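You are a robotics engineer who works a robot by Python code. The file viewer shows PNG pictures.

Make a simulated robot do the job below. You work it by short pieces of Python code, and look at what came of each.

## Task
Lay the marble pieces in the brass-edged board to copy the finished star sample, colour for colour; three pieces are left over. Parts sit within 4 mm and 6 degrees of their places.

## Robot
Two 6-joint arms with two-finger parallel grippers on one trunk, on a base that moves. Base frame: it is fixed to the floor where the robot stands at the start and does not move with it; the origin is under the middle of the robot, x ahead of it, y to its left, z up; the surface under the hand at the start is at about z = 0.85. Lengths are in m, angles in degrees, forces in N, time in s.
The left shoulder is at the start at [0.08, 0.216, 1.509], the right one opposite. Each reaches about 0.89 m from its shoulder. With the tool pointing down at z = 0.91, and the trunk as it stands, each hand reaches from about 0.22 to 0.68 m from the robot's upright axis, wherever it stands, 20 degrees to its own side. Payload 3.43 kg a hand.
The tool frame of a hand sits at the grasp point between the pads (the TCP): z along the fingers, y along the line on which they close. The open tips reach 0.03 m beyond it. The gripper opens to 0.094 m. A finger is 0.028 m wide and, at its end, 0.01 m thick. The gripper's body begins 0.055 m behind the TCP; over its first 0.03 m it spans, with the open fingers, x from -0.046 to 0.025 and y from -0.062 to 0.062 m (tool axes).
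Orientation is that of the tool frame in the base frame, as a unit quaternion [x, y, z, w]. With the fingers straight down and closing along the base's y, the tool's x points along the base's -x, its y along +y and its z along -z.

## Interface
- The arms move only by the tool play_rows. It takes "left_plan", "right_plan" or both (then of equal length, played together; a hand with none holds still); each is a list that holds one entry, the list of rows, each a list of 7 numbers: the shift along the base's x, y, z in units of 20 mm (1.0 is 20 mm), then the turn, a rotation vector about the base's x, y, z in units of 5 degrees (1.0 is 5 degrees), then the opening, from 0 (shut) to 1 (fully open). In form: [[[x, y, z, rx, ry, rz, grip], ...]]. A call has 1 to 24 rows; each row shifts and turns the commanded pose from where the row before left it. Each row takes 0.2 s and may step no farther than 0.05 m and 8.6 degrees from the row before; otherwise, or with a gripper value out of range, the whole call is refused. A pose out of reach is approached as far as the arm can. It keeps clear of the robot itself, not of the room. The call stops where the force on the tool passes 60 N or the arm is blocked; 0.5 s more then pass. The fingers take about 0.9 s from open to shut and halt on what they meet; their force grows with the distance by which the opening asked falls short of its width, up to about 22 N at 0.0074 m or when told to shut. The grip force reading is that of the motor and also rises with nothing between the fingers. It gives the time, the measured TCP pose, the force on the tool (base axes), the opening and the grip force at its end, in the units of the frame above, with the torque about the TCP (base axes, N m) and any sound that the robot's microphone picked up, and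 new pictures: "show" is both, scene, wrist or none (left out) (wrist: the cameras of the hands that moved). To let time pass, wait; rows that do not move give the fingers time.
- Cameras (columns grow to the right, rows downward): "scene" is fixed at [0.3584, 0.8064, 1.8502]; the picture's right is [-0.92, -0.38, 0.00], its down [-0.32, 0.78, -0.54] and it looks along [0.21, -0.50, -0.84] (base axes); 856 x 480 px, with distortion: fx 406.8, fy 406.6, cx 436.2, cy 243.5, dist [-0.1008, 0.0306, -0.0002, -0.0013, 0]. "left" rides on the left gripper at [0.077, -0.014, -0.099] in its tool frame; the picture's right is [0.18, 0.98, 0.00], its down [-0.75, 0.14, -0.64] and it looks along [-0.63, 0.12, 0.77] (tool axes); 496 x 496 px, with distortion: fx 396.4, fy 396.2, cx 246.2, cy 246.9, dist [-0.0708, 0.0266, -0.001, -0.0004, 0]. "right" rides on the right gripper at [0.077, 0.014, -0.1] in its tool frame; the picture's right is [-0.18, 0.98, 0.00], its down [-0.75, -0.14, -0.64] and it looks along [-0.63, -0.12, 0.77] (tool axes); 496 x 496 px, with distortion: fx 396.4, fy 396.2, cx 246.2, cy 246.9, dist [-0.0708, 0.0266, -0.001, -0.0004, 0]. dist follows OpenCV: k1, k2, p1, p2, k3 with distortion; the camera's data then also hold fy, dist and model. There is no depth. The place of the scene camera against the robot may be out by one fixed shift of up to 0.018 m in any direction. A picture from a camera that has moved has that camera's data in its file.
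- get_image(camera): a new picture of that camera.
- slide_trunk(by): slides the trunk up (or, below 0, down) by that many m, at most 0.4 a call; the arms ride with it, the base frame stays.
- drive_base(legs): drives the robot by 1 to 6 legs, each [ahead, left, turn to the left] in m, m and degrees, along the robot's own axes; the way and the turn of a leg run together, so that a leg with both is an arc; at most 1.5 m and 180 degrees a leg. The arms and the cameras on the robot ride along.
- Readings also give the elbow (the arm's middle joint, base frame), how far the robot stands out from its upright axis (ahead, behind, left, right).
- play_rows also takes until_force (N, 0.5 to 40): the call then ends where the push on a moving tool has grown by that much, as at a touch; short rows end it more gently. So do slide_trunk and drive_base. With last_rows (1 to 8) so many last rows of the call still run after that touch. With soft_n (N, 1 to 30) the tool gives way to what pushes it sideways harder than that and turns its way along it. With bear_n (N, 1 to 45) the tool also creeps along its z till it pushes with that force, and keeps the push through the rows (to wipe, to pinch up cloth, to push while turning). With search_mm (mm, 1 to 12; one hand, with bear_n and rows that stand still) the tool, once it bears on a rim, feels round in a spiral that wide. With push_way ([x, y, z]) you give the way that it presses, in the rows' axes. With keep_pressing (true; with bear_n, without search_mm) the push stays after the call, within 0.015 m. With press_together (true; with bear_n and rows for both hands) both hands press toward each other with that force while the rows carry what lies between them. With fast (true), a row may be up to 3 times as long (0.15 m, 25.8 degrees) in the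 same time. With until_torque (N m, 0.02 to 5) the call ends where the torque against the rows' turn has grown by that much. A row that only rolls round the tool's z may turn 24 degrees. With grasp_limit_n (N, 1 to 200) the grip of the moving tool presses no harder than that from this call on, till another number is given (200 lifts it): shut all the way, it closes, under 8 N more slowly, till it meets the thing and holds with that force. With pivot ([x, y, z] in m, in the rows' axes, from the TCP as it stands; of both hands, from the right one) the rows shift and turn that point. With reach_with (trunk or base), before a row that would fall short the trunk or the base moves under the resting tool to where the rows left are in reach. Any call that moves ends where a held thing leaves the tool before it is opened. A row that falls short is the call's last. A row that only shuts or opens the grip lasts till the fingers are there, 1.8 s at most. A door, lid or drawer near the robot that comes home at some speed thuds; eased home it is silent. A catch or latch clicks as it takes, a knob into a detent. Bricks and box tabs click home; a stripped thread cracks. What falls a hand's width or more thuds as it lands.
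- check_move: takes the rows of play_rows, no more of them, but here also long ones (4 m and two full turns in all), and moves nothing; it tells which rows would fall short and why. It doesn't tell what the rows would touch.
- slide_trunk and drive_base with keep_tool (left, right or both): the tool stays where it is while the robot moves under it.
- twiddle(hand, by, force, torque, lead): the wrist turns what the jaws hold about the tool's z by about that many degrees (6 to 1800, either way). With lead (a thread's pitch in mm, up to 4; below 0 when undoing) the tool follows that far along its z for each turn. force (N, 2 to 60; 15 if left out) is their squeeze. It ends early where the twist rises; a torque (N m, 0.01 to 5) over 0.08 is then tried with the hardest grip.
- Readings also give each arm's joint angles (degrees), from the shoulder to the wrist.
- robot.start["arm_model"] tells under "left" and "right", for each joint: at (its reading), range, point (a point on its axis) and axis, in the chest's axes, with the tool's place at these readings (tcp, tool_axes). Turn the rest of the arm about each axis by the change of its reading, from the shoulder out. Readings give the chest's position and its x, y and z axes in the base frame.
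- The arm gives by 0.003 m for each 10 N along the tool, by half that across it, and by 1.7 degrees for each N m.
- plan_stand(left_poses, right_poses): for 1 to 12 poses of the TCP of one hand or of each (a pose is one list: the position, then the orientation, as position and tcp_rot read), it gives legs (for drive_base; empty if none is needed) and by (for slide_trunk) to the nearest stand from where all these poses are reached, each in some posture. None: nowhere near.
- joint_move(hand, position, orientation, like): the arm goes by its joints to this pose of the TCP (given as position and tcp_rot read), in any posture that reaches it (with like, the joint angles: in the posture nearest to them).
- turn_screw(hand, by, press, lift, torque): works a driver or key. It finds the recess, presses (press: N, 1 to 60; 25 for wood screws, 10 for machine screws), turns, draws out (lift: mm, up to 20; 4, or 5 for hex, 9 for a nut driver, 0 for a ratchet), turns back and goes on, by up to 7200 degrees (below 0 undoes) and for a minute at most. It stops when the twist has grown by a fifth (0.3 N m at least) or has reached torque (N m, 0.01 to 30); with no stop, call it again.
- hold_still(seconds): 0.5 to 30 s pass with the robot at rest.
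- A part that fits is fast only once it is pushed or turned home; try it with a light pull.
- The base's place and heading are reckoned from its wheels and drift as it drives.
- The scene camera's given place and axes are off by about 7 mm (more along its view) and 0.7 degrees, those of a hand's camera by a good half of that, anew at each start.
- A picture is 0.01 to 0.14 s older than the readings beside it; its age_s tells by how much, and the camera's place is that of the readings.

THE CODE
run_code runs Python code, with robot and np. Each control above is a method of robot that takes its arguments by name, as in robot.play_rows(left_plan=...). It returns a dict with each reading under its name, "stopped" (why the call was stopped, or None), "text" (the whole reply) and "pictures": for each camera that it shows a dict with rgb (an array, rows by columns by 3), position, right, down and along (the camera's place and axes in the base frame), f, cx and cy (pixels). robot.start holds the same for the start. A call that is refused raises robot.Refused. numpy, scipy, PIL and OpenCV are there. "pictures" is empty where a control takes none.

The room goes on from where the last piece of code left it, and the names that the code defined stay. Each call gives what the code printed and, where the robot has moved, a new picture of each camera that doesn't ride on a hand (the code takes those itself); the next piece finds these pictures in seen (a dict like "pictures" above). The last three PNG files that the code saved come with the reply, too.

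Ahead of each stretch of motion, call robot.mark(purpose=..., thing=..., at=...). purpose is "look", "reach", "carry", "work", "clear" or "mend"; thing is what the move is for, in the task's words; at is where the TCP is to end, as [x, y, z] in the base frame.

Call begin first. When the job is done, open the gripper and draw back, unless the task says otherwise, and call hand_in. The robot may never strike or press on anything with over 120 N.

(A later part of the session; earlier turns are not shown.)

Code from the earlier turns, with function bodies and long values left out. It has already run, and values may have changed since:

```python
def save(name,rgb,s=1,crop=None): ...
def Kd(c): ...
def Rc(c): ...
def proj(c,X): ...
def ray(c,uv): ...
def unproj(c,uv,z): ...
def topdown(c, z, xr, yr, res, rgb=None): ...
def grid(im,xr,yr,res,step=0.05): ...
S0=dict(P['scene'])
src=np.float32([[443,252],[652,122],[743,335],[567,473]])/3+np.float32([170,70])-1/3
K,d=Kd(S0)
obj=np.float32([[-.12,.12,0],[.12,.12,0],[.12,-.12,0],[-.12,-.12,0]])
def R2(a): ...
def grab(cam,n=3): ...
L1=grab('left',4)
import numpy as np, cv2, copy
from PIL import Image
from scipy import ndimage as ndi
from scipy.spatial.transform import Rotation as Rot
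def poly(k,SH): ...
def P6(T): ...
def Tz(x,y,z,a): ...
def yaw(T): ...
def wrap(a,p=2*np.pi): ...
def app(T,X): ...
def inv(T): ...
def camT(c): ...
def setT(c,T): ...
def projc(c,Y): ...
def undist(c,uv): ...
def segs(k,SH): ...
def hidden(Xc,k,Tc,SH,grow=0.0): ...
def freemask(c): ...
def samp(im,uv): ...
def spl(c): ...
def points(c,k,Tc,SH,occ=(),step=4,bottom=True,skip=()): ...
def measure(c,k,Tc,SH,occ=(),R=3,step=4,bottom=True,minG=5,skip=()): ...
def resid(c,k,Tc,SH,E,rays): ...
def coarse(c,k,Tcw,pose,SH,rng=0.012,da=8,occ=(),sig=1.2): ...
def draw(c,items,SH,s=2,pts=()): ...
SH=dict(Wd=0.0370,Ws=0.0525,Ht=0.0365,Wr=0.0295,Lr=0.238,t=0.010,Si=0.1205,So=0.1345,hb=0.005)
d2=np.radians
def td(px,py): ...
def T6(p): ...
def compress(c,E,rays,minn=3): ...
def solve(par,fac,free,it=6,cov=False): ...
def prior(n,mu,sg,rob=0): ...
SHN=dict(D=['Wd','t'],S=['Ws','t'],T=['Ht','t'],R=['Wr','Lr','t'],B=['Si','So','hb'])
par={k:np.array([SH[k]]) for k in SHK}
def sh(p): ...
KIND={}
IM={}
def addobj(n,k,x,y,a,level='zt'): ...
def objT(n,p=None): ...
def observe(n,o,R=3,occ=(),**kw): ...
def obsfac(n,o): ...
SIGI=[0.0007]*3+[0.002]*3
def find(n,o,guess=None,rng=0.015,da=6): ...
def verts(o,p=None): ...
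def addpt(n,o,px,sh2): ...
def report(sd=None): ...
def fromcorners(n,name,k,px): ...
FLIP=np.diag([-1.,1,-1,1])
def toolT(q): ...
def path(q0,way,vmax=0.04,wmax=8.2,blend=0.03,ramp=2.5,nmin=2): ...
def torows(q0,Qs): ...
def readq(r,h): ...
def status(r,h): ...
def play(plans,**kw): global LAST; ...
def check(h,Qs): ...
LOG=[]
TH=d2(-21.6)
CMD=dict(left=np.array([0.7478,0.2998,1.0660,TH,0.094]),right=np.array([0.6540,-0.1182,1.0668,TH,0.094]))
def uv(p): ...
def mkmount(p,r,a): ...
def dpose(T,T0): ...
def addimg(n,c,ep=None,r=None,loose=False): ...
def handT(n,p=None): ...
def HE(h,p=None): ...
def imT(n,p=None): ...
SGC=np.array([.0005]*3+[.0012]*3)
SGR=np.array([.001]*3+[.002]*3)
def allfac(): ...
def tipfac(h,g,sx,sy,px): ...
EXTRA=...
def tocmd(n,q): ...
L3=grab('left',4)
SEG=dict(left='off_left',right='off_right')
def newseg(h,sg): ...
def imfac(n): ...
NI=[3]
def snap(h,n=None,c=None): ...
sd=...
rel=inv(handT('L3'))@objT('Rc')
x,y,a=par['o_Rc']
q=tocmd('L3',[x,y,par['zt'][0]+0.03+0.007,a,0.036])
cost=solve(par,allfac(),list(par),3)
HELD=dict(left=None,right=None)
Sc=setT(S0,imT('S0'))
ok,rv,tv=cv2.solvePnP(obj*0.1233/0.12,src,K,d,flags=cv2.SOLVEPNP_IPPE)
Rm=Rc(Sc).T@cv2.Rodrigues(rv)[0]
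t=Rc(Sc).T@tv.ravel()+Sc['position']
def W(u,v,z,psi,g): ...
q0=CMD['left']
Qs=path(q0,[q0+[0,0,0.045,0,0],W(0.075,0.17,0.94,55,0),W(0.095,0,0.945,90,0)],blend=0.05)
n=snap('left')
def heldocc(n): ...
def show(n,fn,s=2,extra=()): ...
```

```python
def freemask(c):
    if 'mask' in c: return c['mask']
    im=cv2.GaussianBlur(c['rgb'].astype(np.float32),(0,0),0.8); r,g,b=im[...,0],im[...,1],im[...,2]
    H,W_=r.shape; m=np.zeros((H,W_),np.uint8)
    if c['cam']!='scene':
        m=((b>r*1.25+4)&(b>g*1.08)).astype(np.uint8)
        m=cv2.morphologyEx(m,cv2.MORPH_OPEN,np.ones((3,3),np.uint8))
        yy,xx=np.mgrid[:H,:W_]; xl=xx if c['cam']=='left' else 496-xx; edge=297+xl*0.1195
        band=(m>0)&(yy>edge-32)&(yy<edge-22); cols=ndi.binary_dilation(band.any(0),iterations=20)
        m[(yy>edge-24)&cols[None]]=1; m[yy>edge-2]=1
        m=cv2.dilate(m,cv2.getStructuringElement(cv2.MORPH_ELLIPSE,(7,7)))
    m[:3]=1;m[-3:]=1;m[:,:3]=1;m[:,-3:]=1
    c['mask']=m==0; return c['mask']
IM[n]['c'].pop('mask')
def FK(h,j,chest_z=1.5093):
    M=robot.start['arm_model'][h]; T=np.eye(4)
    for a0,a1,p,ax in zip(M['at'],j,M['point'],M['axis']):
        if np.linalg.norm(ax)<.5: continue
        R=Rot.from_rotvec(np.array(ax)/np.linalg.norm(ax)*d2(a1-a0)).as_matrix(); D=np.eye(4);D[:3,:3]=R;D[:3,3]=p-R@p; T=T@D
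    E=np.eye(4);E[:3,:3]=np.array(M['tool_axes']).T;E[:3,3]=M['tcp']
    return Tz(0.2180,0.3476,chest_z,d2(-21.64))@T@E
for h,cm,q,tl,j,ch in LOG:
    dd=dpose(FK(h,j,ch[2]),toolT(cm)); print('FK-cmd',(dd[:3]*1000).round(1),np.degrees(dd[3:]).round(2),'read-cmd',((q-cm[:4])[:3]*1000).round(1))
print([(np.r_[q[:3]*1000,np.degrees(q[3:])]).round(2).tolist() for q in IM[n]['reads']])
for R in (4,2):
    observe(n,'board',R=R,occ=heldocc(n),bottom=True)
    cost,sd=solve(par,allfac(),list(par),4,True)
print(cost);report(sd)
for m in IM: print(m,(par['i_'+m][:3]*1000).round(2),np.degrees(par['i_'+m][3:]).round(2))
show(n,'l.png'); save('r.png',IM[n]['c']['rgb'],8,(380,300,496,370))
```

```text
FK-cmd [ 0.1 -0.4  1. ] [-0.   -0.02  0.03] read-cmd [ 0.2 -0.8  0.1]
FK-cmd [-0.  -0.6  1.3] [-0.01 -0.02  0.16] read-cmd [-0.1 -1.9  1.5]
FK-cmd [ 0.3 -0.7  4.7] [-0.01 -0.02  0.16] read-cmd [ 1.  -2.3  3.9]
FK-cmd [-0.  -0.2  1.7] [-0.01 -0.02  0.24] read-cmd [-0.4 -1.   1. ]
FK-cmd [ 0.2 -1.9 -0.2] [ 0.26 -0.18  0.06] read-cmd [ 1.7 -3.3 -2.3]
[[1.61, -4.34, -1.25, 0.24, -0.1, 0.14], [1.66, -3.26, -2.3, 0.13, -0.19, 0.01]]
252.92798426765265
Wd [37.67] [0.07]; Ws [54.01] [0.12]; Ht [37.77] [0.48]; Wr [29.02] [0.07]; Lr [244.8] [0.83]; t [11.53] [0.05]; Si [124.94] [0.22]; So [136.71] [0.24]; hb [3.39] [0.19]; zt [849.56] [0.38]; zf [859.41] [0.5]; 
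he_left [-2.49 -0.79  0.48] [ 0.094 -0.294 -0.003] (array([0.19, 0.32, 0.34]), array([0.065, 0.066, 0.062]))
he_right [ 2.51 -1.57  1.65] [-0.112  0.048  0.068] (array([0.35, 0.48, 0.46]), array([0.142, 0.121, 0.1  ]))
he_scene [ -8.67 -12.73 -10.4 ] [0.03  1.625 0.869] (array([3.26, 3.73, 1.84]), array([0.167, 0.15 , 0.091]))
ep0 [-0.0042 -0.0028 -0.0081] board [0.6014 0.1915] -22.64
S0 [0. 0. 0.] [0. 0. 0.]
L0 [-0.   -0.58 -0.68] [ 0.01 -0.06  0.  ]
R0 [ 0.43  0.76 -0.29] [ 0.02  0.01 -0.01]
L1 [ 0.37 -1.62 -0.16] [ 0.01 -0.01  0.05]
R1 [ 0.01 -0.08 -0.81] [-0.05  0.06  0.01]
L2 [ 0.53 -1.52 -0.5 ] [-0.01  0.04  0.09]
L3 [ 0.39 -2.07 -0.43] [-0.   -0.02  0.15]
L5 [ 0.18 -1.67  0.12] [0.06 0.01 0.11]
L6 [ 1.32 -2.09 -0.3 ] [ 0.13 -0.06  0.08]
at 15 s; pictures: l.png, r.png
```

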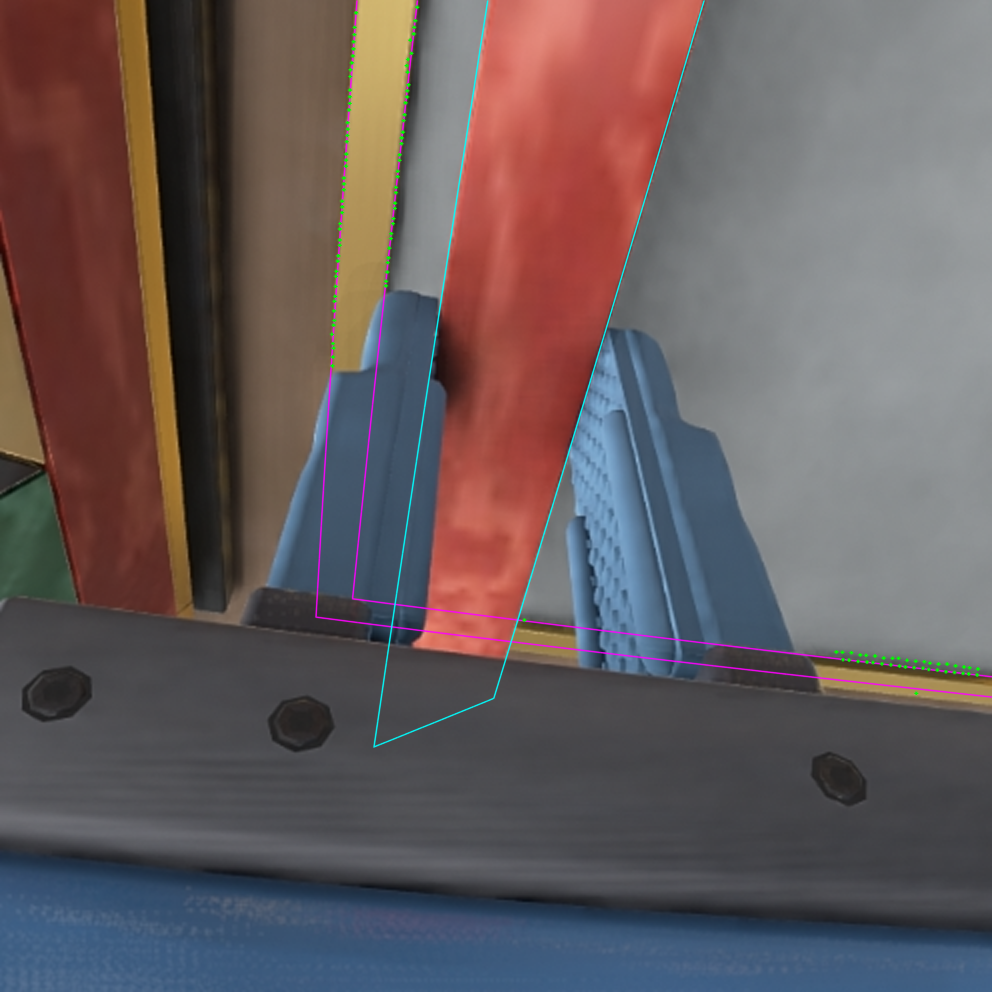

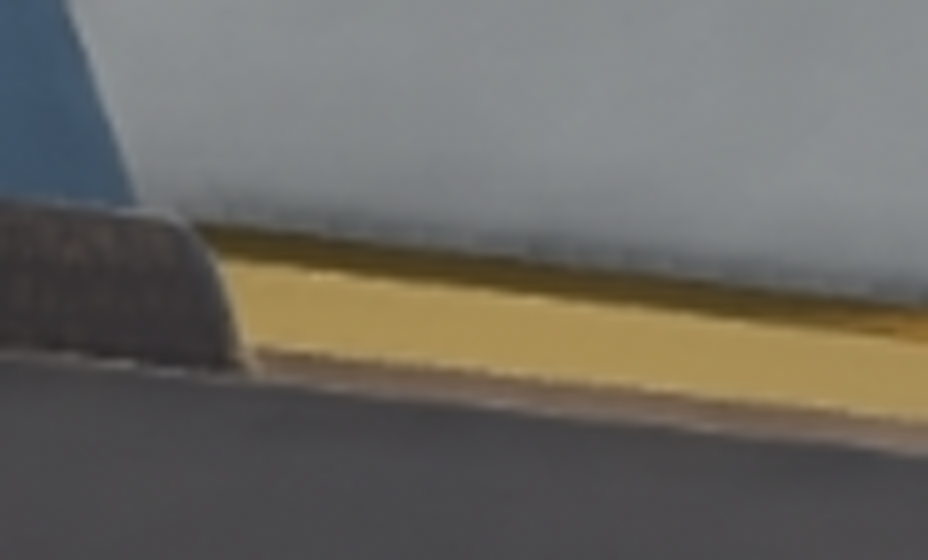

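```python
lib4=r'''
FEAT=dict(b=(2,0,-1),R=(1.5,-1,0),Y=(2,0,-1),G=(-1,2,0),W=(.58,.58,.58))
def measure(c,k,Tc,SH,occ=(),R=3,step=4,bottom=True,minG=5,skip=(),col=None,neg=()):
    E,U,N=points(c,k,Tc,SH,occ,step,bottom,skip)
    if len(E)==0: return E,np.zeros((0,3)),U
    ss=np.arange(-R-2,R+2.01,0.2); tg=np.c_[-N[:,1],N[:,0]]; im=spl(c); pr=0
    for o in (-1.6,-.8,0,.8,1.6): pr=pr+samp(im,(U[:,None]+o*tg[:,None]+ss[None,:,None]*N[:,None])*3+1)/5
    G=ndi.gaussian_filter1d(pr,2.0,axis=1,order=1,mode='nearest')*5; g=np.linalg.norm(G,axis=2)
    S=segs(k,SH); nt=8 if k=='B' else len(S)//2; top=E<nt
    if col in FEAT:
        f=np.array(FEAT[col],float); f/=np.linalg.norm(f); sg=np.where((k=='B')&(E<4),1,-1)
        g=np.where(top[:,None],np.maximum(0,(G@f)*sg[:,None]),g)
    elif col=='B':
        o=inv(Tc)[:3,3]; e=S[:,1]-S[:,0]; nr=np.c_[e[:,1],-e[:,0],0*e[:,0]]; nr/=np.linalg.norm(nr,axis=1)[:,None]
        fac=((o-S.mean(1))*nr).sum(1)/np.linalg.norm(o)
        use=top&((fac[E]>0.08)|np.isin(E,neg))
        g=np.where(use[:,None],np.maximum(0,-G.sum(2)*.58),g)
    pk=np.zeros_like(g,bool); pk[:,1:-1]=(g[:,1:-1]>=g[:,:-2])&(g[:,1:-1]>g[:,2:]); pk&=(np.abs(ss)<=R)[None]&(g>minG)
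    sc=np.where(pk,g**0.8*np.exp(-.5*(ss/(0.7*R))**2),0); j=sc.argmax(1); r=np.arange(len(j)); ok=sc[r,j]>0; j=np.clip(j,1,len(ss)-2)
    a,b,d=g[r,j-1],g[r,j],g[r,j+1]; off=ss[j]+0.2*0.5*(a-d)/np.where(a-2*b+d==0,-1,a-2*b+d)
    V=U+off[:,None]*N
    if not ok.any(): return E[ok],np.zeros((0,3)),V[ok]
    return E[ok],undist(c,V[ok]),V[ok]
def observe(n,o,R=3,occ=(),**kw):
    c=IM[n]['c']; Wc=inv(imT(n)); E,ry,V=measure(c,KIND[o],Wc@objT(o),sh(par),R=R,occ=occ,col=o[0],**kw)
    ob=compress(c,E,ry)
    if len(ob[0]): IM[n]['obs'][o]=ob+(V,)
    else: IM[n]['obs'].pop(o,None)
SGC=np.array([.001]*3+[.002]*3); SGF=np.array([.0006]*3+[.0012]*3)
def imfac(n):
    I=IM[n]; h=I['c']['cam']
    if h=='scene': return [prior('i_'+n,np.zeros(6),SIGI)]
    s=SGC*(2 if I['loose'] else 1); g=I['seg']
    F=[(lambda p:(p['i_'+n]-p[g])/s,['i_'+n,g],0)]+[prior('i_'+n,q,SGR) for q in I['reads']]
    if 'fk' in I: F.append((lambda p:(p['i_'+n]-I['fk']-p['fk_'+h])/SGF,['i_'+n,'fk_'+h],0))
    return F
def snap(h,n=None,c=None):
    c=c or grab(h,4); c['cmd']=CMD[h].copy(); NI[0]+=1; n=n or h[0].upper()+str(NI[0])
    addimg(n,c,r=LAST); I=IM[n]; I['seg']=SEG[h]; I['fk']=dpose(FK(h,LAST[h+'_joint angles'],LAST['chest position'][2]),I['T0'])
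    solve(par,imfac(n),['i_'+n],1); return n
def fmt(v): return (v[:3]*1000).round(2).tolist(),np.degrees(v[3:]).round(2).tolist()
'''
open('lib4.py','w').write(lib4); exec(lib4)
par['fk_left']=np.zeros(6);par['fk_right']=np.zeros(6)
EXTRA+=[prior('fk_'+h,np.zeros(6),[.003]*3+[.004]*3) for h in('left','right')]
for m,j in dict(L1=[-8.6,15.4,0,100,0,-115.2,8.6],L2=LOG[0][4],L3=LOG[2][4],L5=LOG[3][4],L6=LOG[4][4]).items(): IM[m]['fk']=dpose(FK('left',j),IM[m]['T0'])
IM['R1']['fk']=dpose(FK('right',[6.6,25.4,0,84.8,0,-110.3,-6.6]),IM['R1']['T0'])
SH['hb']=0.004
for R in (6,2.5):
    observe(n,'board',R=R,occ=heldocc(n),bottom=R<3)
    if R<3:
        for m in ['L0','L1','L2','L3','L5','R0','R1']:
            for o in list(IM[m]['obs']): observe(m,o,R=R)
    cost,sd=solve(par,allfac(),list(par),5,True)
print(cost);report(sd)
for m in IM: print(m,fmt(par['i_'+m]))
print(fmt(par['fk_left']))
show(n,'l.png')
```

```text
238.05126053318654
Wd [37.48] [0.07]; Ws [53.97] [0.11]; Ht [37.77] [0.48]; Wr [28.95] [0.06]; Lr [244.29] [0.82]; t [11.44] [0.05]; Si [124.62] [0.22]; So [136.32] [0.23]; hb [4.05] [0.13]; zt [850.13] [0.38]; zf [859.82] [0.47]; 
he_left [-2.41 -0.7   0.47] [ 0.167 -0.304 -0.059] (array([0.19, 0.31, 0.33]), array([0.063, 0.065, 0.062]))
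he_right [ 2.43 -1.66  1.9 ] [-0.082  0.077  0.061] (array([0.35, 0.48, 0.45]), array([0.142, 0.122, 0.1  ]))
he_scene [ -9.81 -13.13  -8.7 ] [0.017 1.65  0.83 ] (array([3.24, 3.71, 1.79]), array([0.167, 0.15 , 0.091]))
ep0 [-0.0033 -0.002  -0.0081] board [0.6018 0.1921] -22.6
S0 ([0.0, 0.0, 0.0], [0.0, 0.0, 0.0])
L0 ([0.04, -0.46, -0.31], [0.03, -0.11, 0.0])
R0 ([0.41, 0.85, -0.76], [0.03, 0.02, -0.01])
L1 ([0.55, -0.89, 0.18], [-0.07, -0.11, -0.01])
R1 ([0.38, -0.01, -1.22], [-0.05, 0.05, 0.02])
L2 ([0.67, -1.37, -0.01], [-0.03, 0.06, 0.13])
L3 ([0.39, -1.99, 0.12], [-0.03, -0.0, 0.11])
L5 ([0.16, -1.47, 0.59], [0.01, 0.02, 0.17])
L6 ([0.75, -3.11, -1.49], [0.18, -0.12, 0.08])
([0.39, -1.04, -1.24], [-0.02, 0.05, 0.0])
at 15 s; pictures: l.png
```

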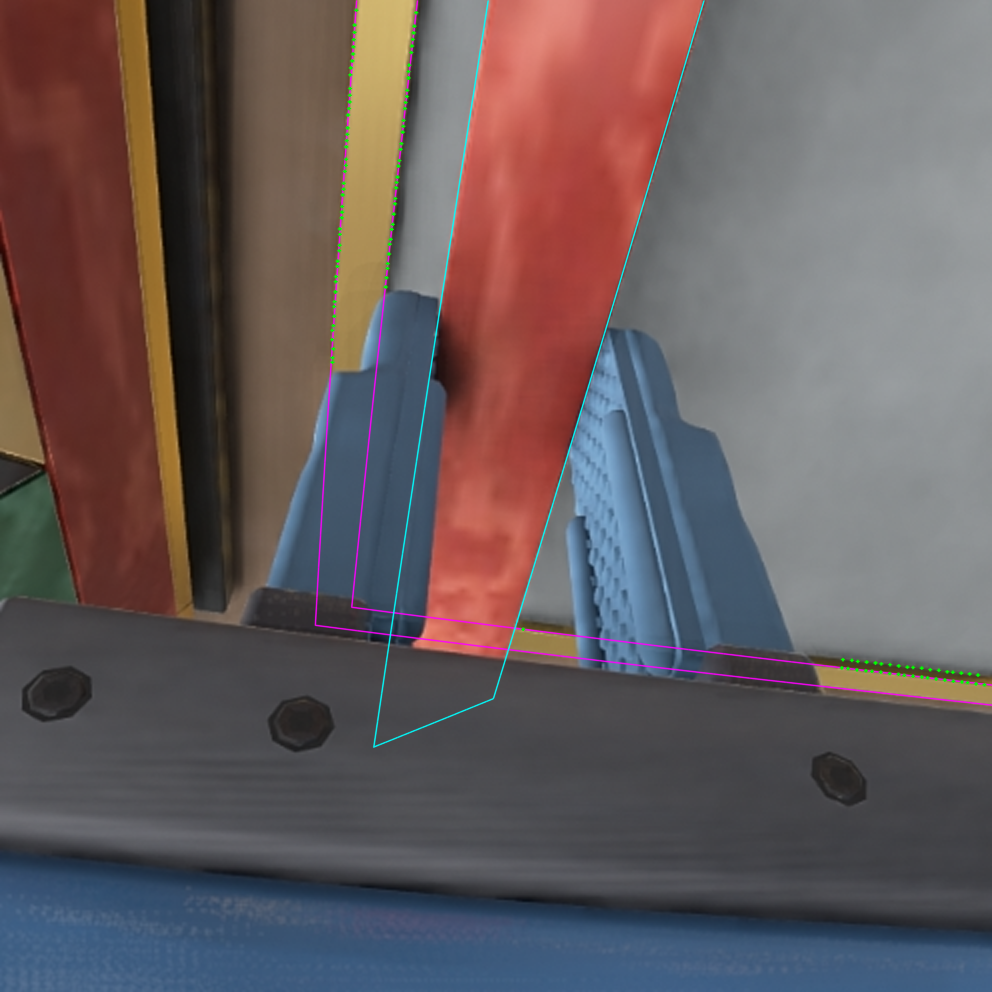

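```python
lib5=r'''
def fitheld(n,R=(4,2),sg=(.001,.001,.0006,.015,.015,.04),verbose=True):
    h=IM[n]['c']['cam']; o,T0=HELD[h]; c=IM[n]['c']; k=KIND[o]; Hi=inv(HE(h)); p={'d':np.zeros(6)}; S=sh(par)
    for R_ in R:
        E,ry,V=measure(c,k,Hi@T0@T6(p['d']),S,R=R_,col=o[0],bottom=False); E,ry,w=compress(c,E,ry)
        fn=lambda p:resid(c,k,Hi@T0@T6(p['d']),S,E,ry)*w
        solve(p,[(fn,['d'],2.5),prior('d',np.zeros(6),sg)],['d'],5)
    HELD[h]=(o,T0@T6(p['d'])); IM[n]['heldV']=V; M=FLIP@HELD[h][1]
    if verbose: print('held',o,'moved',fmt(p['d']),'edges',np.unique(E),'rms %.2f'%np.sqrt(np.mean((fn(p)/w)**2)),'| pos',(M[:3,3]*1000).round(2),'tilt',np.degrees(M[:2,2]).round(2),'yaw %.2f'%np.degrees(yaw(M)))
def boardT(): b=par['o_board']; return Tz(b[0],b[1],0,b[2])
def placeq(n,tgt,zbot,near=None):
    """command that puts the held piece at tgt (u,v,yaw in the board) with its underside at zbot"""
    h=IM[n]['c']['cam']; o,Th=HELD[h]; Hn=handT(n); cur=Hn@Th; G=boardT()@Tz(tgt[0],tgt[1],0,tgt[2])
    sym={'D':np.pi,'S':np.pi/2}.get(KIND[o],2*np.pi); cm=IM[n]['c']['cmd']
    da=wrap(yaw(G)-yaw(cur),sym)
    if near is not None: da=near-cm[3]+wrap(cm[3]+da-near,sym)
    off=cur[:3,3]-Hn[:3,3]; off[:2]=R2(da)@off[:2]
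    want=np.r_[G[:2,3],zbot+par['t'][0]]-off
    return np.r_[cm[:3]+want-Hn[:3,3],cm[3]+da,0]
def inboard(T): B=inv(boardT())@T; return np.r_[B[:2,3]*1000,np.degrees(yaw(B))].round(2)
def show(n,fn,s=2,extra=()):
    I=IM[n];Wc=inv(imT(n)); Image.fromarray(draw(I['c'],[(KIND[o],Wc@objT(o)) for o in I['obs']]+[(k,T,(0,255,255)) for k,T,g in heldocc(n)]+list(extra),sh(par),s,[v[3] for v in I['obs'].values()]+([I['heldV']] if 'heldV' in I else []))).save(fn)
ONTABLE=set(KIND)-{'board','BL'}; PLACED=[]
def look(n,objs=None,Rs=(5,2.5),free=()):
    h=IM[n]['c']['cam']; ho=heldocc(n); objs=objs or ['board']+PLACED
    for R in Rs:
        Wc=inv(imT(n))
        for o in objs:
            occ=ho+[(KIND[p],Wc@objT(p),0.0) for p in PLACED if p!=o]
            observe(n,o,R=R,occ=occ,bottom=(R<3 and o not in PLACED and (o!='board' or not PLACED)))
        fo=[o for o in free if o in IM[n]['obs']]
        F=[obsfac(n,o) for o in IM[n]['obs']]+imfac(n)+[obsfac(m,o) for o in fo for m in IM if m!=n and o in IM[m]['obs']]+[prior('o_'+o,par['o_'+o].copy(),[.003,.003,.05]) for o in fo]
        cost,sd=solve(par,F,['i_'+n]+['o_'+o for o in fo],5,True)
    print(n,'off',fmt(par['i_'+n]),'sd',fmt(sd['i_'+n]))
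    print('  rms',{o:round(float(np.sqrt(np.mean((obsfac(n,o)[0](par)/IM[n]['obs'][o][2])**2))),2) for o in IM[n]['obs']})
'''
open('lib5.py','w').write(lib5); exec(lib5)
fitheld('L6')
RS=0.1094
TGT=dict(Rc=(RS,0,d2(90)))
q=placeq('L6',TGT['Rc'],0.8675); print(q,q-CMD['left'])
r=play({'left':path(CMD['left'],[q],vmax=0.02)})
n=snap('left'); fitheld(n); look(n); print('strip in board',inboard(handT(n)@HELD['left'][1]),(handT(n)@HELD['left'][1])[2,3]-par['t'][0]); show(n,'l.png')
```

```text
held Rc moved ([0.0, -0.16, -0.3], [-0.18, -0.22, -0.28]) edges [1 3] rms 0.03 | pos [  0.37  -0.4  -26.33] tilt [-0.25  0.2 ] yaw -0.20
[0.70151451 0.1529294  0.90675568 1.1784767  0.        ] [ 0.01197368 -0.00293384 -0.03824432  0.00202096  0.        ]
left t 16.7 cmd [0.7015 0.1529 0.9068] psi 89.1 read-cmd [ 0.6 -2.3  0.8] -0.11 tilt [0.19 0.13] F [1.0, 0.0, -1.8] gap 0.0286 gf 21.9 j [-26.5, 24.5, 0.0, 57.4, -0.3, -82.0, 115.7] chest z 1.5093 
  >> left joints allow a turn about the tool's z of: [280.0, -50.0]
held Rc moved ([0.0, 0.17, 0.39], [0.22, 0.11, 0.17]) edges [1 3] rms 0.05 | pos [  0.37  -0.23 -25.94] tilt [-0.14 -0.02] yaw -0.03
L7 off ([0.22, -1.76, 0.02], [0.21, -0.12, -0.01]) sd ([0.17, 0.38, 0.38], [0.05, 0.05, 0.05])
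  rms {'board': 0.28}
strip in board [108.22   1.05  90.08] 0.8693910535897361
at 17 s; pictures: scene, l.png
```

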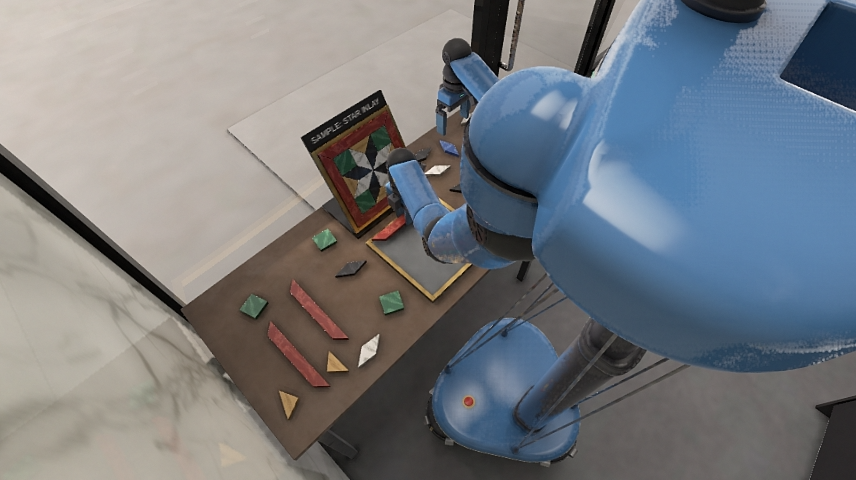

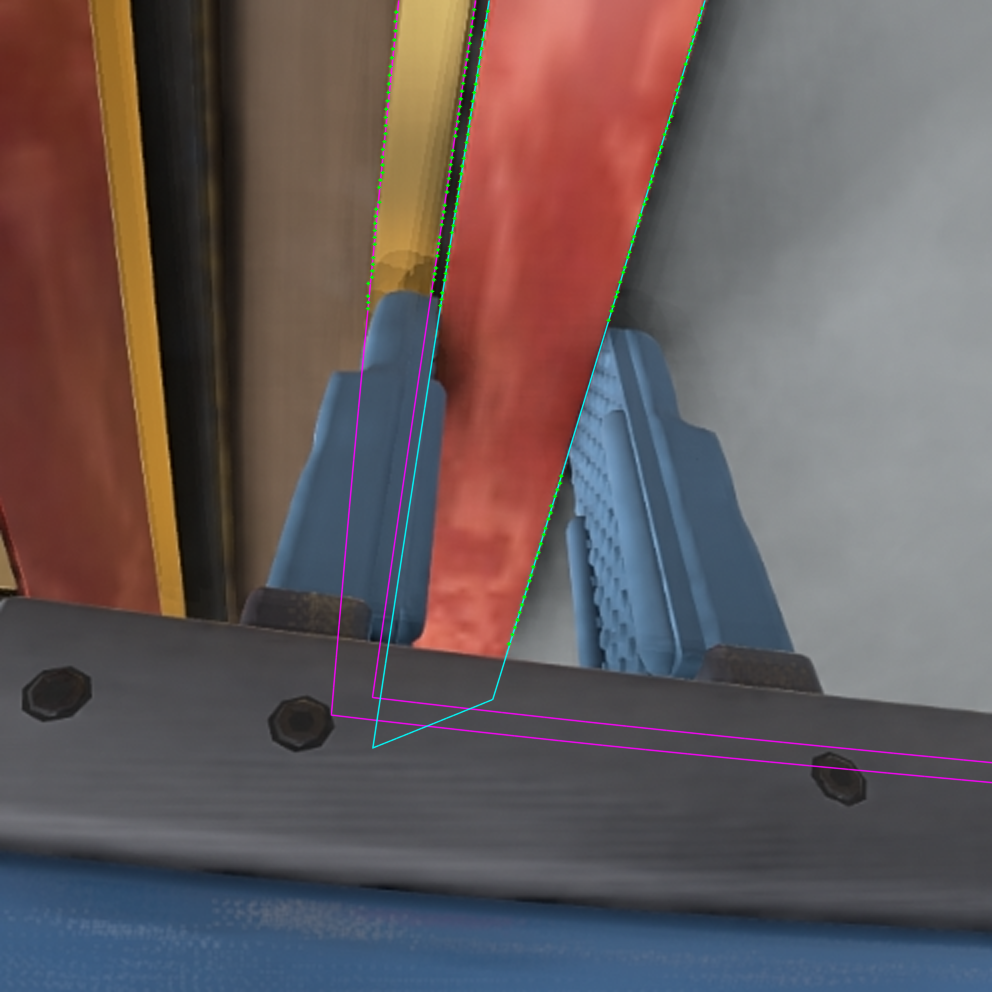

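```python
def downrows(h,q,first=2,step=0.002,fine=0.0025,fstep=0.0007,over=0.0):
    c=CMD[h]; Qs=[]; z=c[2]
    for i in range(first):
        z-=0.0008; p=c+(q-c)*(i+1)/first; p[2]=z; Qs.append(p)
    n1=max(0,int(np.ceil((z-q[2]-fine)/step)))
    zs=list(np.linspace(z,q[2]+fine,n1+1)[1:]) if n1 else []
    z=zs[-1] if zs else z; n2=max(1,int(np.ceil((z-q[2]+over)/fstep))); zs+=list(np.linspace(z,q[2]-over,n2+1)[1:])
    return np.array(Qs+[np.r_[q[:2],z_,q[3:]] for z_ in zs])
def afterstop(h,r,Qs,q0):
    """put the tracked command on the rows' line, as far as the tool got"""
    import re
    i=int(re.search(r'row (\d+)',r['stopped']).group(1))-1
    T=FK(h,r[h+'_joint angles'],r['chest position'][2]); est=0.6*(T[:3,3]-par['fk_'+h][:3]*-1)+0.4*np.array(r[h+'_position'])-par[SEG[h]][:3]
    Pn=np.r_[[q0],Qs][:i+2]; dense=np.stack([np.interp(np.linspace(0,len(Pn)-1,400),np.arange(len(Pn)),Pn[:,j]) for j in range(5)],1)
    dirv=(Pn[-1]-Pn[-2])[:3]; dirv/=np.linalg.norm(dirv)+1e-12
    CMD[h]=dense[np.abs((dense[:,:3]-est)@dirv).argmin()].copy(); newseg(h,np.r_[2e-4+np.abs(dirv)*1e-3,3e-4,3e-4,3e-4]); print('cmd now',CMD[h].round(4))
q=placeq(n,(0.1094,0.0002,d2(90)),par['zf'][0]); print((q-CMD['left']).round(4))
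q0=CMD['left'].copy(); Qs=downrows('left',q,over=0.002)
r=play({'left':Qs},until_force=3.5)
if r['stopped']: afterstop('left',r,Qs,q0)
n=snap('left'); fitheld(n); look(n); print('strip in board',inboard(handT(n)@HELD['left'][1]),(handT(n)@HELD['left'][1])[2,3]-par['t'][0]); show(n,'l.png'); print(r['left_ft_torque'])
```

```text
[ 0.0008 -0.0012 -0.0096 -0.0014  0.    ]
left t 19.9 cmd [0.7023 0.1517 0.8952] psi 89.0 read-cmd [ 1.  -1.1  2.8] -0.03 tilt [0. 0.] F [-0.3, -0.8, -0.8] gap 0.0286 gf 21.9 j [-26.4, 25.4, 0.0, 54.1, -0.1, -79.6, 115.5] chest z 1.5093 STOP: stopped in row 12 (left hand): the force on the tool changed by as much as was asked; the commanded pose now lies on the row's line, as far along as the tool got
  >> left joints allow a turn about the tool's z of: [280.0, -50.0] | stopped in row 12 (left hand): the force on the tool changed by as much as was asked; the commanded pose now lies on the row's line, as far along as the tool got
cmd now [0.7023 0.1517 0.898  1.1771 0.    ]
held Rc moved ([0.0, 0.02, -0.05], [-0.03, -0.02, -0.03]) edges [1 3] rms 0.01 | pos [  0.37  -0.22 -25.99] tilt [-0.15  0.  ] yaw -0.06
L8 off ([0.46, -1.42, -0.31], [0.07, 0.0, -0.01]) sd ([0.17, 0.38, 0.41], [0.05, 0.05, 0.05])
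  rms {'board': 0.02}
strip in board [109.44   0.53  89.98] 0.8602282515482125
[-0.1, 0.04, -0.07]
at 20 s; pictures: scene, l.png
```

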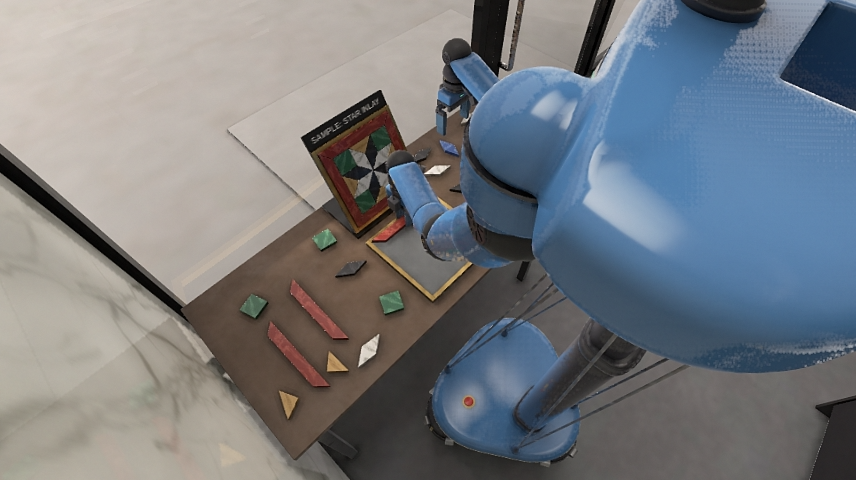

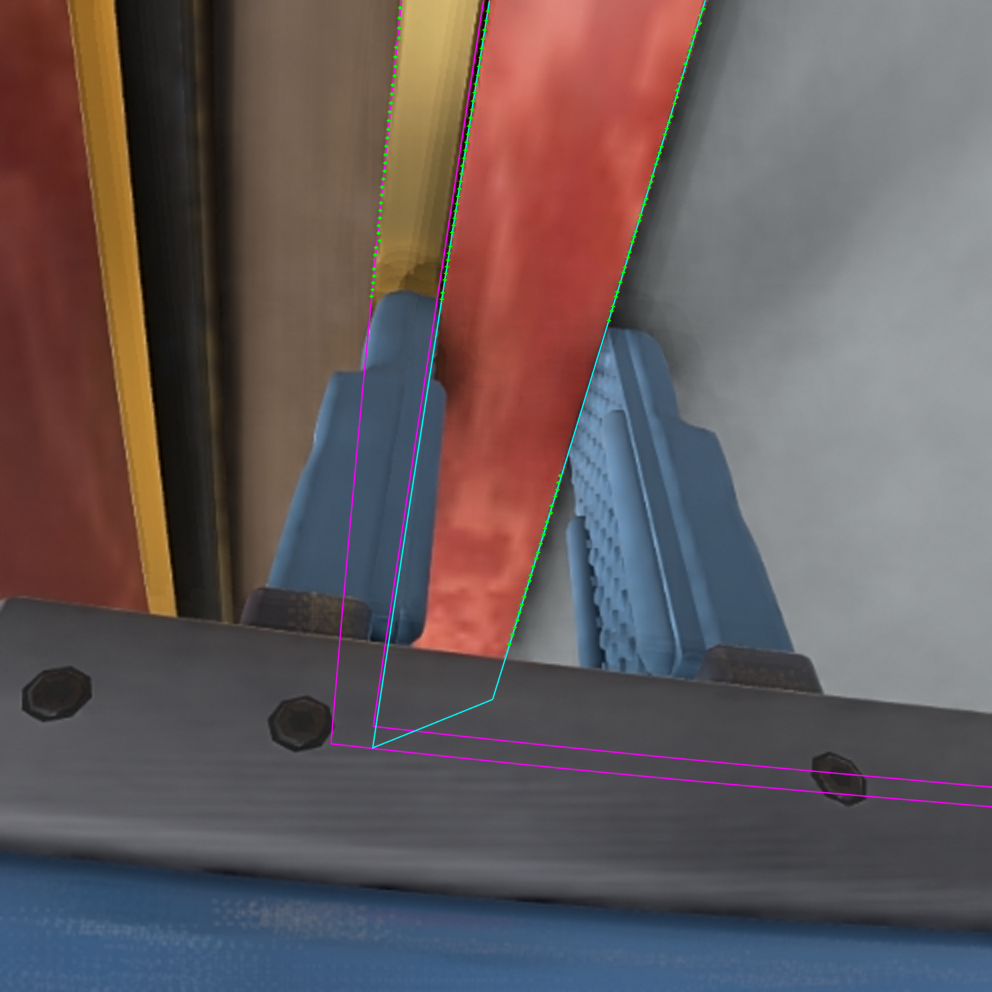

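```python
WID=dict(D=0.0376,S=0.0539,T=0.0375,R=0.029)
def release(h,n,thing,lift=0.022,extra=0.009):
    o,Th=HELD[h]; T=handT(n)@Th; new=o+'p'
    addobj(new,KIND[o],T[0,3],T[1,3],yaw(T),'zf'); PLACED.append(new); ONTABLE.discard(o)
    EXTRA.append(prior('o_'+new,par['o_'+new].copy(),[.0008,.0008,.01],3))
    q=CMD[h].copy(); q[4]=WID[KIND[o]]+extra; q2=q+[0,0,lift,0,0]
    robot.mark(purpose='clear',thing=thing,at=q2[:3].tolist())
    r=play({h:np.r_[[q],path(q,[q2],vmax=0.015,ramp=1.5)]}); HELD[h]=None; return r
def graspq(o,psi,z,gap):
    """tool pose over piece o; psi: wished yaw against the board, the nearest fitting grip is taken"""
    x,y,a=par['o_'+o]; k=KIND[o]; b=par['o_board'][2]; want=b+d2(psi)
    c=[a+d2(s)+i*np.pi for s in {'D':(22.5,-22.5),'S':(0,90)}.get(k,(0,)) for i in(0,1)]
    c=[want+wrap(t-want) for t in c]; t=min(c,key=lambda t:abs(t-want))
    return np.array([x,y,z,t,gap])
r=release('left',n,'red marble strip')
q=graspq('Rb',180,0.955,0.044); q0=CMD['left']
Qs=path(q0,[q0+[0,0,0.03,0,0],q],blend=0.04); print(len(Qs),check('left',Qs))
robot.mark(purpose='reach',thing='red marble strip',at=[q[0],q[1],0.886])
r=play({'left':Qs})
n=snap('left'); look(n,['Rb','Ra','Y2','W1','G3','B1'],Rs=(7,4,2.5),free=['Rb','Ra','Y2','W1','G3','B1']); show(n,'l.png')
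```

```text
left t 21.2 cmd [0.7023 0.1517 0.92  ] psi 89.0 read-cmd [-0.6 -1.  -1.1] -0.03 tilt [0.1  0.06] F [-0.4, 0.6, -0.4] gap 0.0375 gf 0.1 j [-26.5, 24.0, 0.0, 60.3, -0.2, -84.4, 115.6] chest z 1.5093 
  >> left joints allow a turn about the tool's z of: [280.0, -50.0]
14 every row is in reach
left t 24.5 cmd [0.8114 0.5101 0.955 ] psi 178.5 read-cmd [ 0.4 -0.4  0.7] 0.04 tilt [-0.25 -0.07] F [-0.2, -0.2, -0.1] gap 0.0437 gf 0.0 j [20.7, 13.6, 0.0, 82.3, 0.0, -96.1, 157.9] chest z 1.5093 
  >> left joints allow a turn about the tool's z of: [330.0, -10.0]
L9 off ([-0.08, -0.1, 0.55], [-0.09, 0.22, 0.08]) sd ([0.14, 0.1, 0.18], [0.04, 0.04, 0.04])
  rms {'Rb': 0.62, 'Ra': 0.2, 'G3': 0.18, 'B1': 0.34, 'W1': 0.1}
at 25 s; pictures: scene, l.png
```

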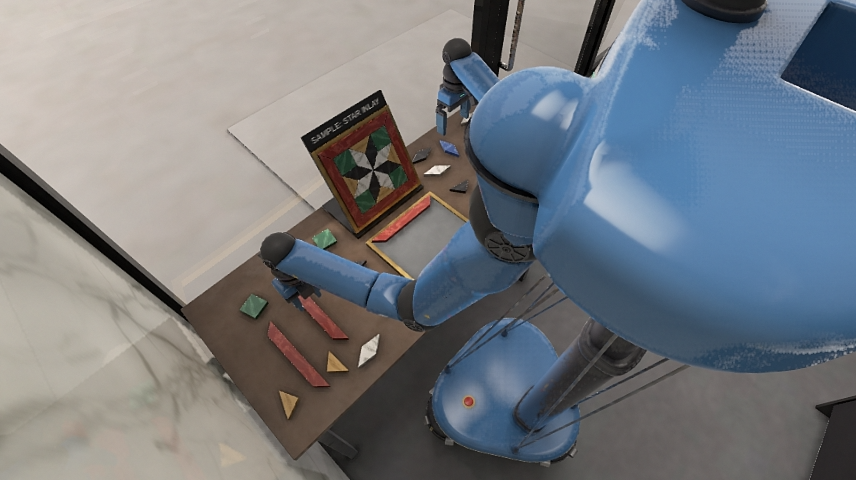

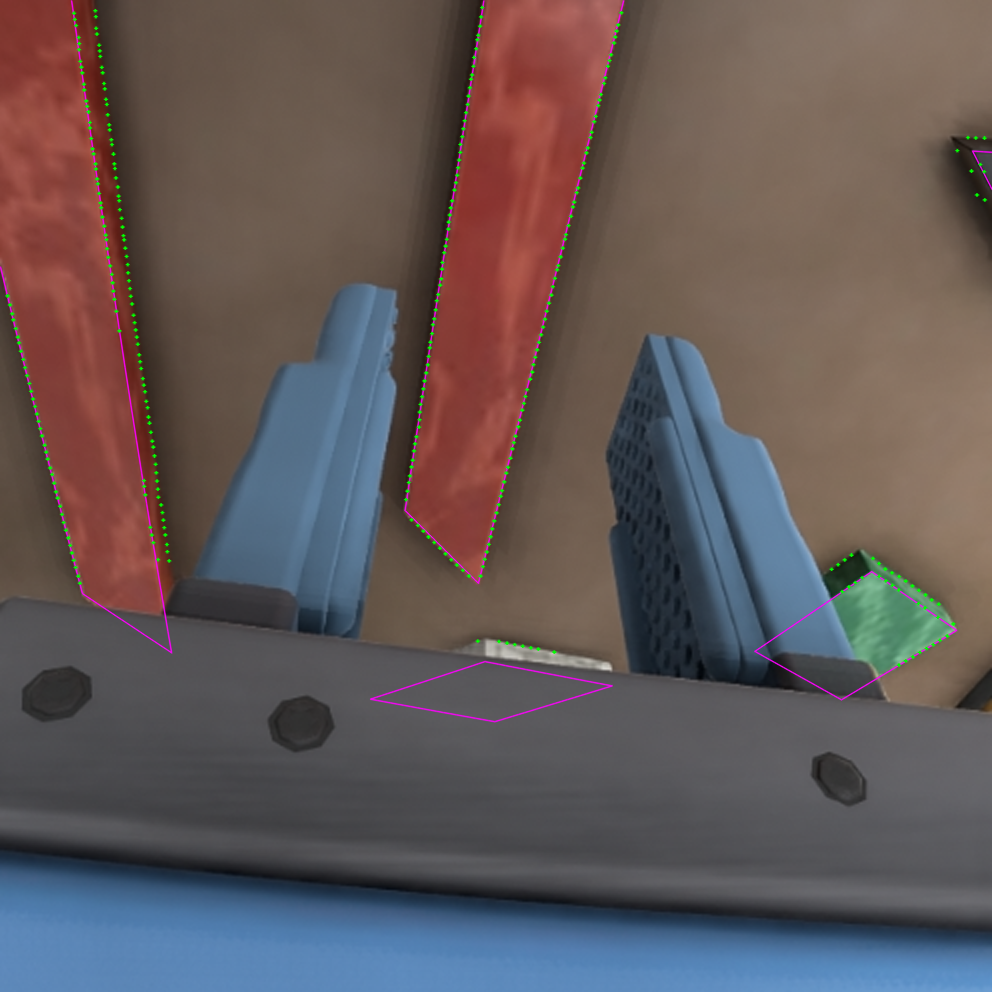

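```python
def glob(it=3,rep=True):
    global SD
    cost,SD=solve(par,allfac(),list(par),it,True)
    if rep: print('cost',round(cost,1)); report()
glob(4); print(fmt(par['i_'+n]),{o:obsfac(n,o)[0](par).round(1).tolist() for o in ['Rb']})
def grasp(h,n,o,tip=0.0065,gap=None):
    """down from the look pose n, and shut"""
    c=IM[n]['c']['cmd']; q=graspq(o,np.degrees(c[3]-par['o_board'][2]),par['zt'][0]+0.03+tip,gap or c[4]); q=tocmd(n,q)
    mid=q.copy(); mid[2]+=min(0.025,(CMD[h][2]-q[2])*0.5)
    Qs=np.r_[path(CMD[h],[mid,q],vmax=0.022,blend=0.015,ramp=2.5),[q],[np.r_[q[:4],0]]]
    r=play({h:Qs}); m=snap(h)
    oth=[p for p in ONTABLE if p!=o and np.linalg.norm(par['o_'+p][:2]-q[:2])<0.2]
    HELD[h]=(o,inv(handT(m))@objT(o)); ONTABLE.discard(o)
    look(m,oth+(['board'] if np.abs(uv(q)).max()<0.28 else []),Rs=(4,2.5),free=oth) if oth else None
    HELD[h]=(o,inv(handT(m))@objT(o)); fitheld(m,R=(5,2.5)); return m
n=grasp('left',n,'Rb'); show(n,'r.png')
```

```text
cost 286.0
Wd [37.47] ; Ws [53.98] ; Ht [37.74] ; Wr [28.95] ; Lr [245.58] ; t [11.38] ; Si [124.56] ; So [136.31] ; hb [4.04] ; zt [850.09] ; zf [859.91] ; 
he_left [-2.45 -0.67  0.81] [ 0.125 -0.292 -0.034] 
he_right [ 2.46 -1.59  2.16] [-0.107  0.06   0.074] 
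he_scene [-8.12 -9.75 -7.91] [0.172 1.554 0.907] 
ep0 [-0.0033 -0.0019 -0.0083] board [0.6021 0.1923] -22.64
([0.59, -0.4, 0.45], [-0.06, 0.19, 0.06]) {'Rb': [0.8, 0.7, 0.1, 0.3, 0.9, 1.3]}
left t 27.6 cmd [0.8107 0.5105 0.8861] psi 178.4 read-cmd [-0.7 -0.2 -0.1] 0.11 tilt [-0.36 -0.04] F [-0.2, -0.9, 0.4] gap 0.0288 gf 21.9 j [20.6, 14.9, 0.0, 68.1, 0.0, -83.2, 157.9] chest z 1.5093 
  >> left joints allow a turn about the tool's z of: [330.0, -10.0]
L10 off ([0.15, -1.31, 0.29], [-0.04, 0.23, 0.05]) sd ([0.4, 0.27, 0.35], [0.05, 0.05, 0.05])
  rms {'Ra': 0.05}
held Rb moved ([-0.03, -1.01, 1.08], [-0.58, -0.61, 0.11]) edges [1 3] rms 0.11 | pos [ -0.1   -0.05 -23.87] tilt [ 0.81 -0.46] yaw -179.87
at 28 s; pictures: scene, r.png
```

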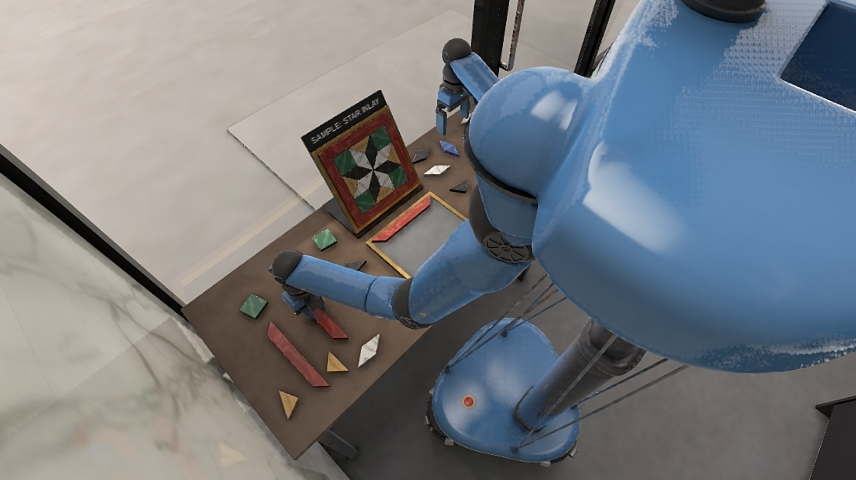

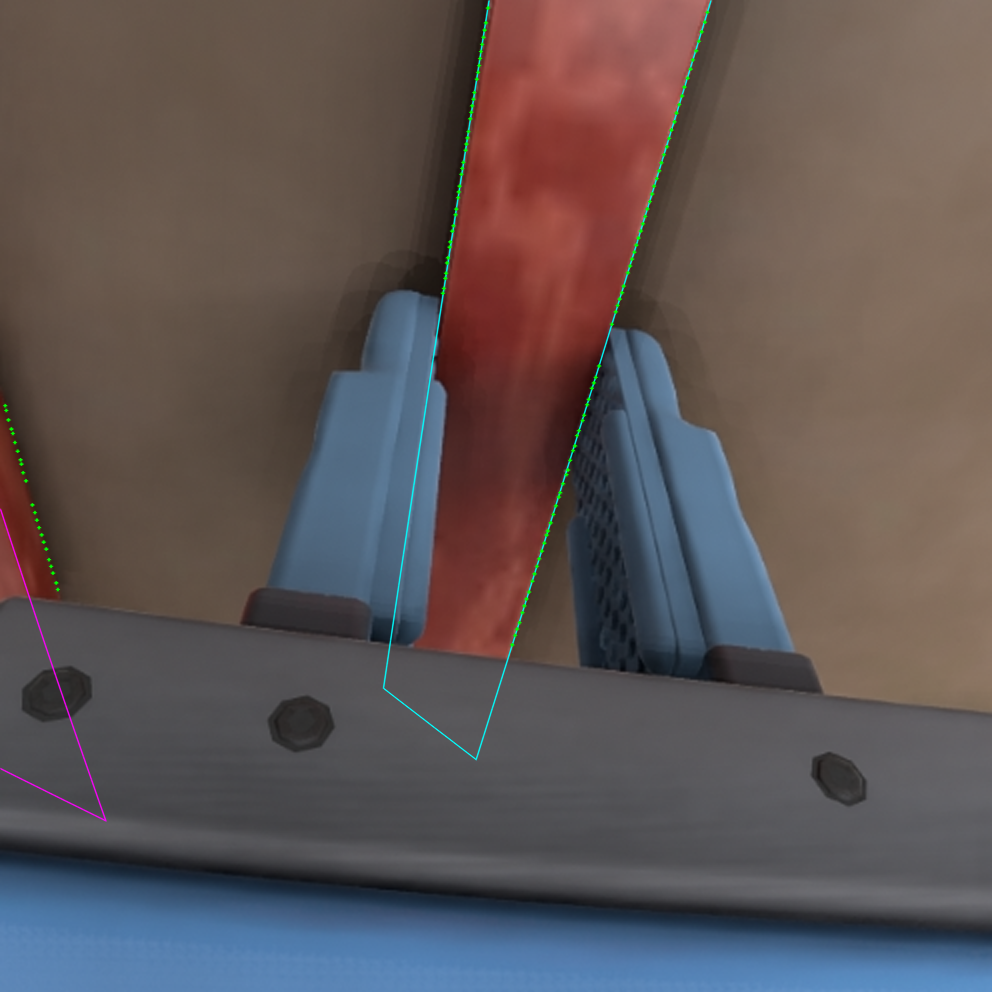

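```python
HELD0={}
def fitheld(n,R=(4,2),sg=(.001,.001,.0003,.004,.004,.04),verbose=True,skip=()):
    h=IM[n]['c']['cam']; o,T0=HELD0[h]; c=IM[n]['c']; k=KIND[o]; Hi=inv(HE(h)); p={'d':P6(inv(T0)@HELD[h][1]),'s':np.zeros(1)}; S=sh(par); key=SHN[k][0]
    def Sx(p): s=dict(S); s[key]+=p['s'][0]; return s
    for R_ in R:
        E,ry,V=measure(c,k,Hi@T0@T6(p['d']),Sx(p),R=R_,col=o[0],bottom=False,skip=skip); E,ry,w=compress(c,E,ry)
        fn=lambda p:resid(c,k,Hi@T0@T6(p['d']),Sx(p),E,ry)*w
        solve(p,[(fn,['d','s'],2.5),prior('d',np.zeros(6),sg),prior('s',[0.0001],[.0003])],['d','s'],5)
    HELD[h]=(o,T0@T6(p['d'])); IM[n]['heldV']=V; M=FLIP@HELD[h][1]
    if verbose: print('held',o,'moved',fmt(p['d']),'size %+.2f'%(p['s'][0]*1000),'edges',np.unique(E),'rms %.2f'%np.sqrt(np.mean((fn(p)/w)**2)),'| pos',(M[:3,3]*1000).round(2),'tilt',np.degrees(M[:2,2]).round(2),'yaw %.2f'%np.degrees(yaw(M)))
def grasp(h,n,o,tip=0.0065,gap=None):
    c=IM[n]['c']['cmd']; q=graspq(o,np.degrees(c[3]-par['o_board'][2]),par['zt'][0]+0.03+tip,gap or c[4]); q=tocmd(n,q)
    mid=q.copy(); mid[2]+=min(0.025,(CMD[h][2]-q[2])*0.5)
    Qs=np.r_[path(CMD[h],[mid,q],vmax=0.022,blend=0.015,ramp=2.5),[q],[np.r_[q[:4],0]]]
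    r=play({h:Qs}); m=snap(h)
    oth=[p for p in ONTABLE if p!=o and np.linalg.norm(par['o_'+p][:2]-q[:2])<0.2]
    HELD[h]=(o,inv(handT(m))@objT(o)); ONTABLE.discard(o)
    if oth: look(m,oth,Rs=(4,2.5),free=oth)
    HELD[h]=HELD0[h]=(o,inv(handT(m))@objT(o)); fitheld(m,R=(5,2.5)); return m
HELD['left']=HELD0['left']=('Rb',inv(handT(n))@objT('Rb')); fitheld(n)
TGT['Rb']=(0,0.1094,d2(180))
q0=CMD['left']; q=placeq(n,TGT['Rb'],0.925,near=TH)
Qs=path(q0,[q0+[0,0,0.028,d2(-5),0],W(0.035,0.28,0.95,110,0),q],wmax=8.55,ramp=1.5,blend=0.012); print(len(Qs),q,check('left',Qs))
print((Qs[:4]-q0).round(4))
```

```text
held Rb moved ([-0.0, -1.11, 0.09], [-0.01, -0.01, -0.04]) size +0.42 edges [1 3] rms 0.03 | pos [ -0.13   0.04 -24.86] tilt [0.2  0.11] yaw 179.97
23 [ 0.64411993  0.29443887  0.96096011 -0.39559822  0.        ] every row is in reach
[[ 0.      0.      0.013  -0.0404  0.    ]
 [-0.0059 -0.0063  0.0309 -0.1832  0.    ]
 [-0.0147 -0.0157  0.0357 -0.3283  0.    ]
 [-0.0235 -0.0251  0.0403 -0.4733  0.    ]]
at 28 s; pictures: scene
```

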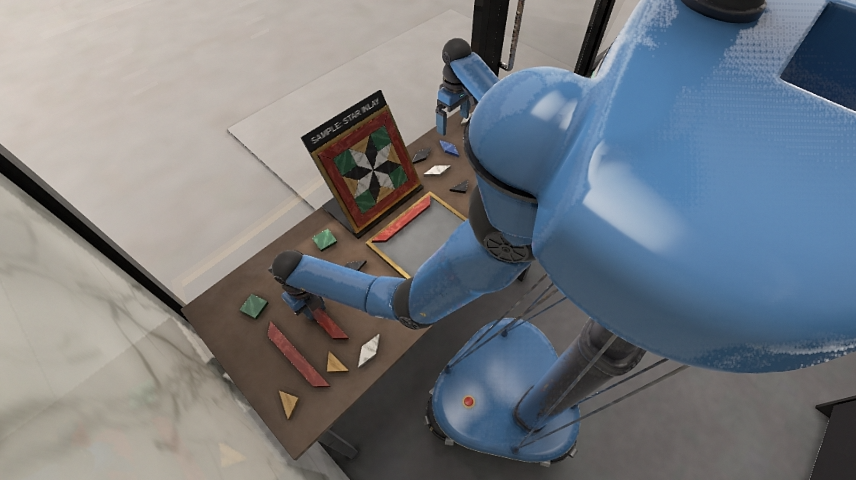

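```python
robot.mark(purpose='carry',thing='red marble strip',at=[q[0],q[1],0.896])
r=play({'left':Qs})
n=snap('left'); fitheld(n); look(n,free=['Rcp']); print('held',inboard(handT(n)@HELD['left'][1]),'Rcp',inboard(objT('Rcp'))); show(n,'l.png')
```

```text
left t 32.8 cmd [0.6441 0.2944 0.961 ] psi -1.1 read-cmd [ 0.8 -1.  -0.4] -0.07 tilt [0.38 0.16] F [0.0, 0.1, -2.7] gap 0.0288 gf 21.7 j [-18.0, -0.5, 0.0, 100.8, -0.2, -100.2, 16.9] chest z 1.5093 
  >> left joints allow a turn about the tool's z of: [180.0, -150.0]
held Rb moved ([0.0, -0.95, 0.01], [-0.0, 0.09, 0.1]) size +0.08 edges [1 3] rms 0.15 | pos [ -0.13  -0.11 -24.95] tilt [0.1  0.12] yaw -179.89
L11 off ([0.54, -1.6, -0.1], [0.1, -0.2, -0.05]) sd ([0.34, 0.4, 0.31], [0.05, 0.05, 0.05])
  rms {'board': 0.17, 'Rcp': 0.16}
held [   0.44  109.15 -179.96] Rcp [109.23   0.37  89.94]
at 33 s; pictures: scene, l.png
```

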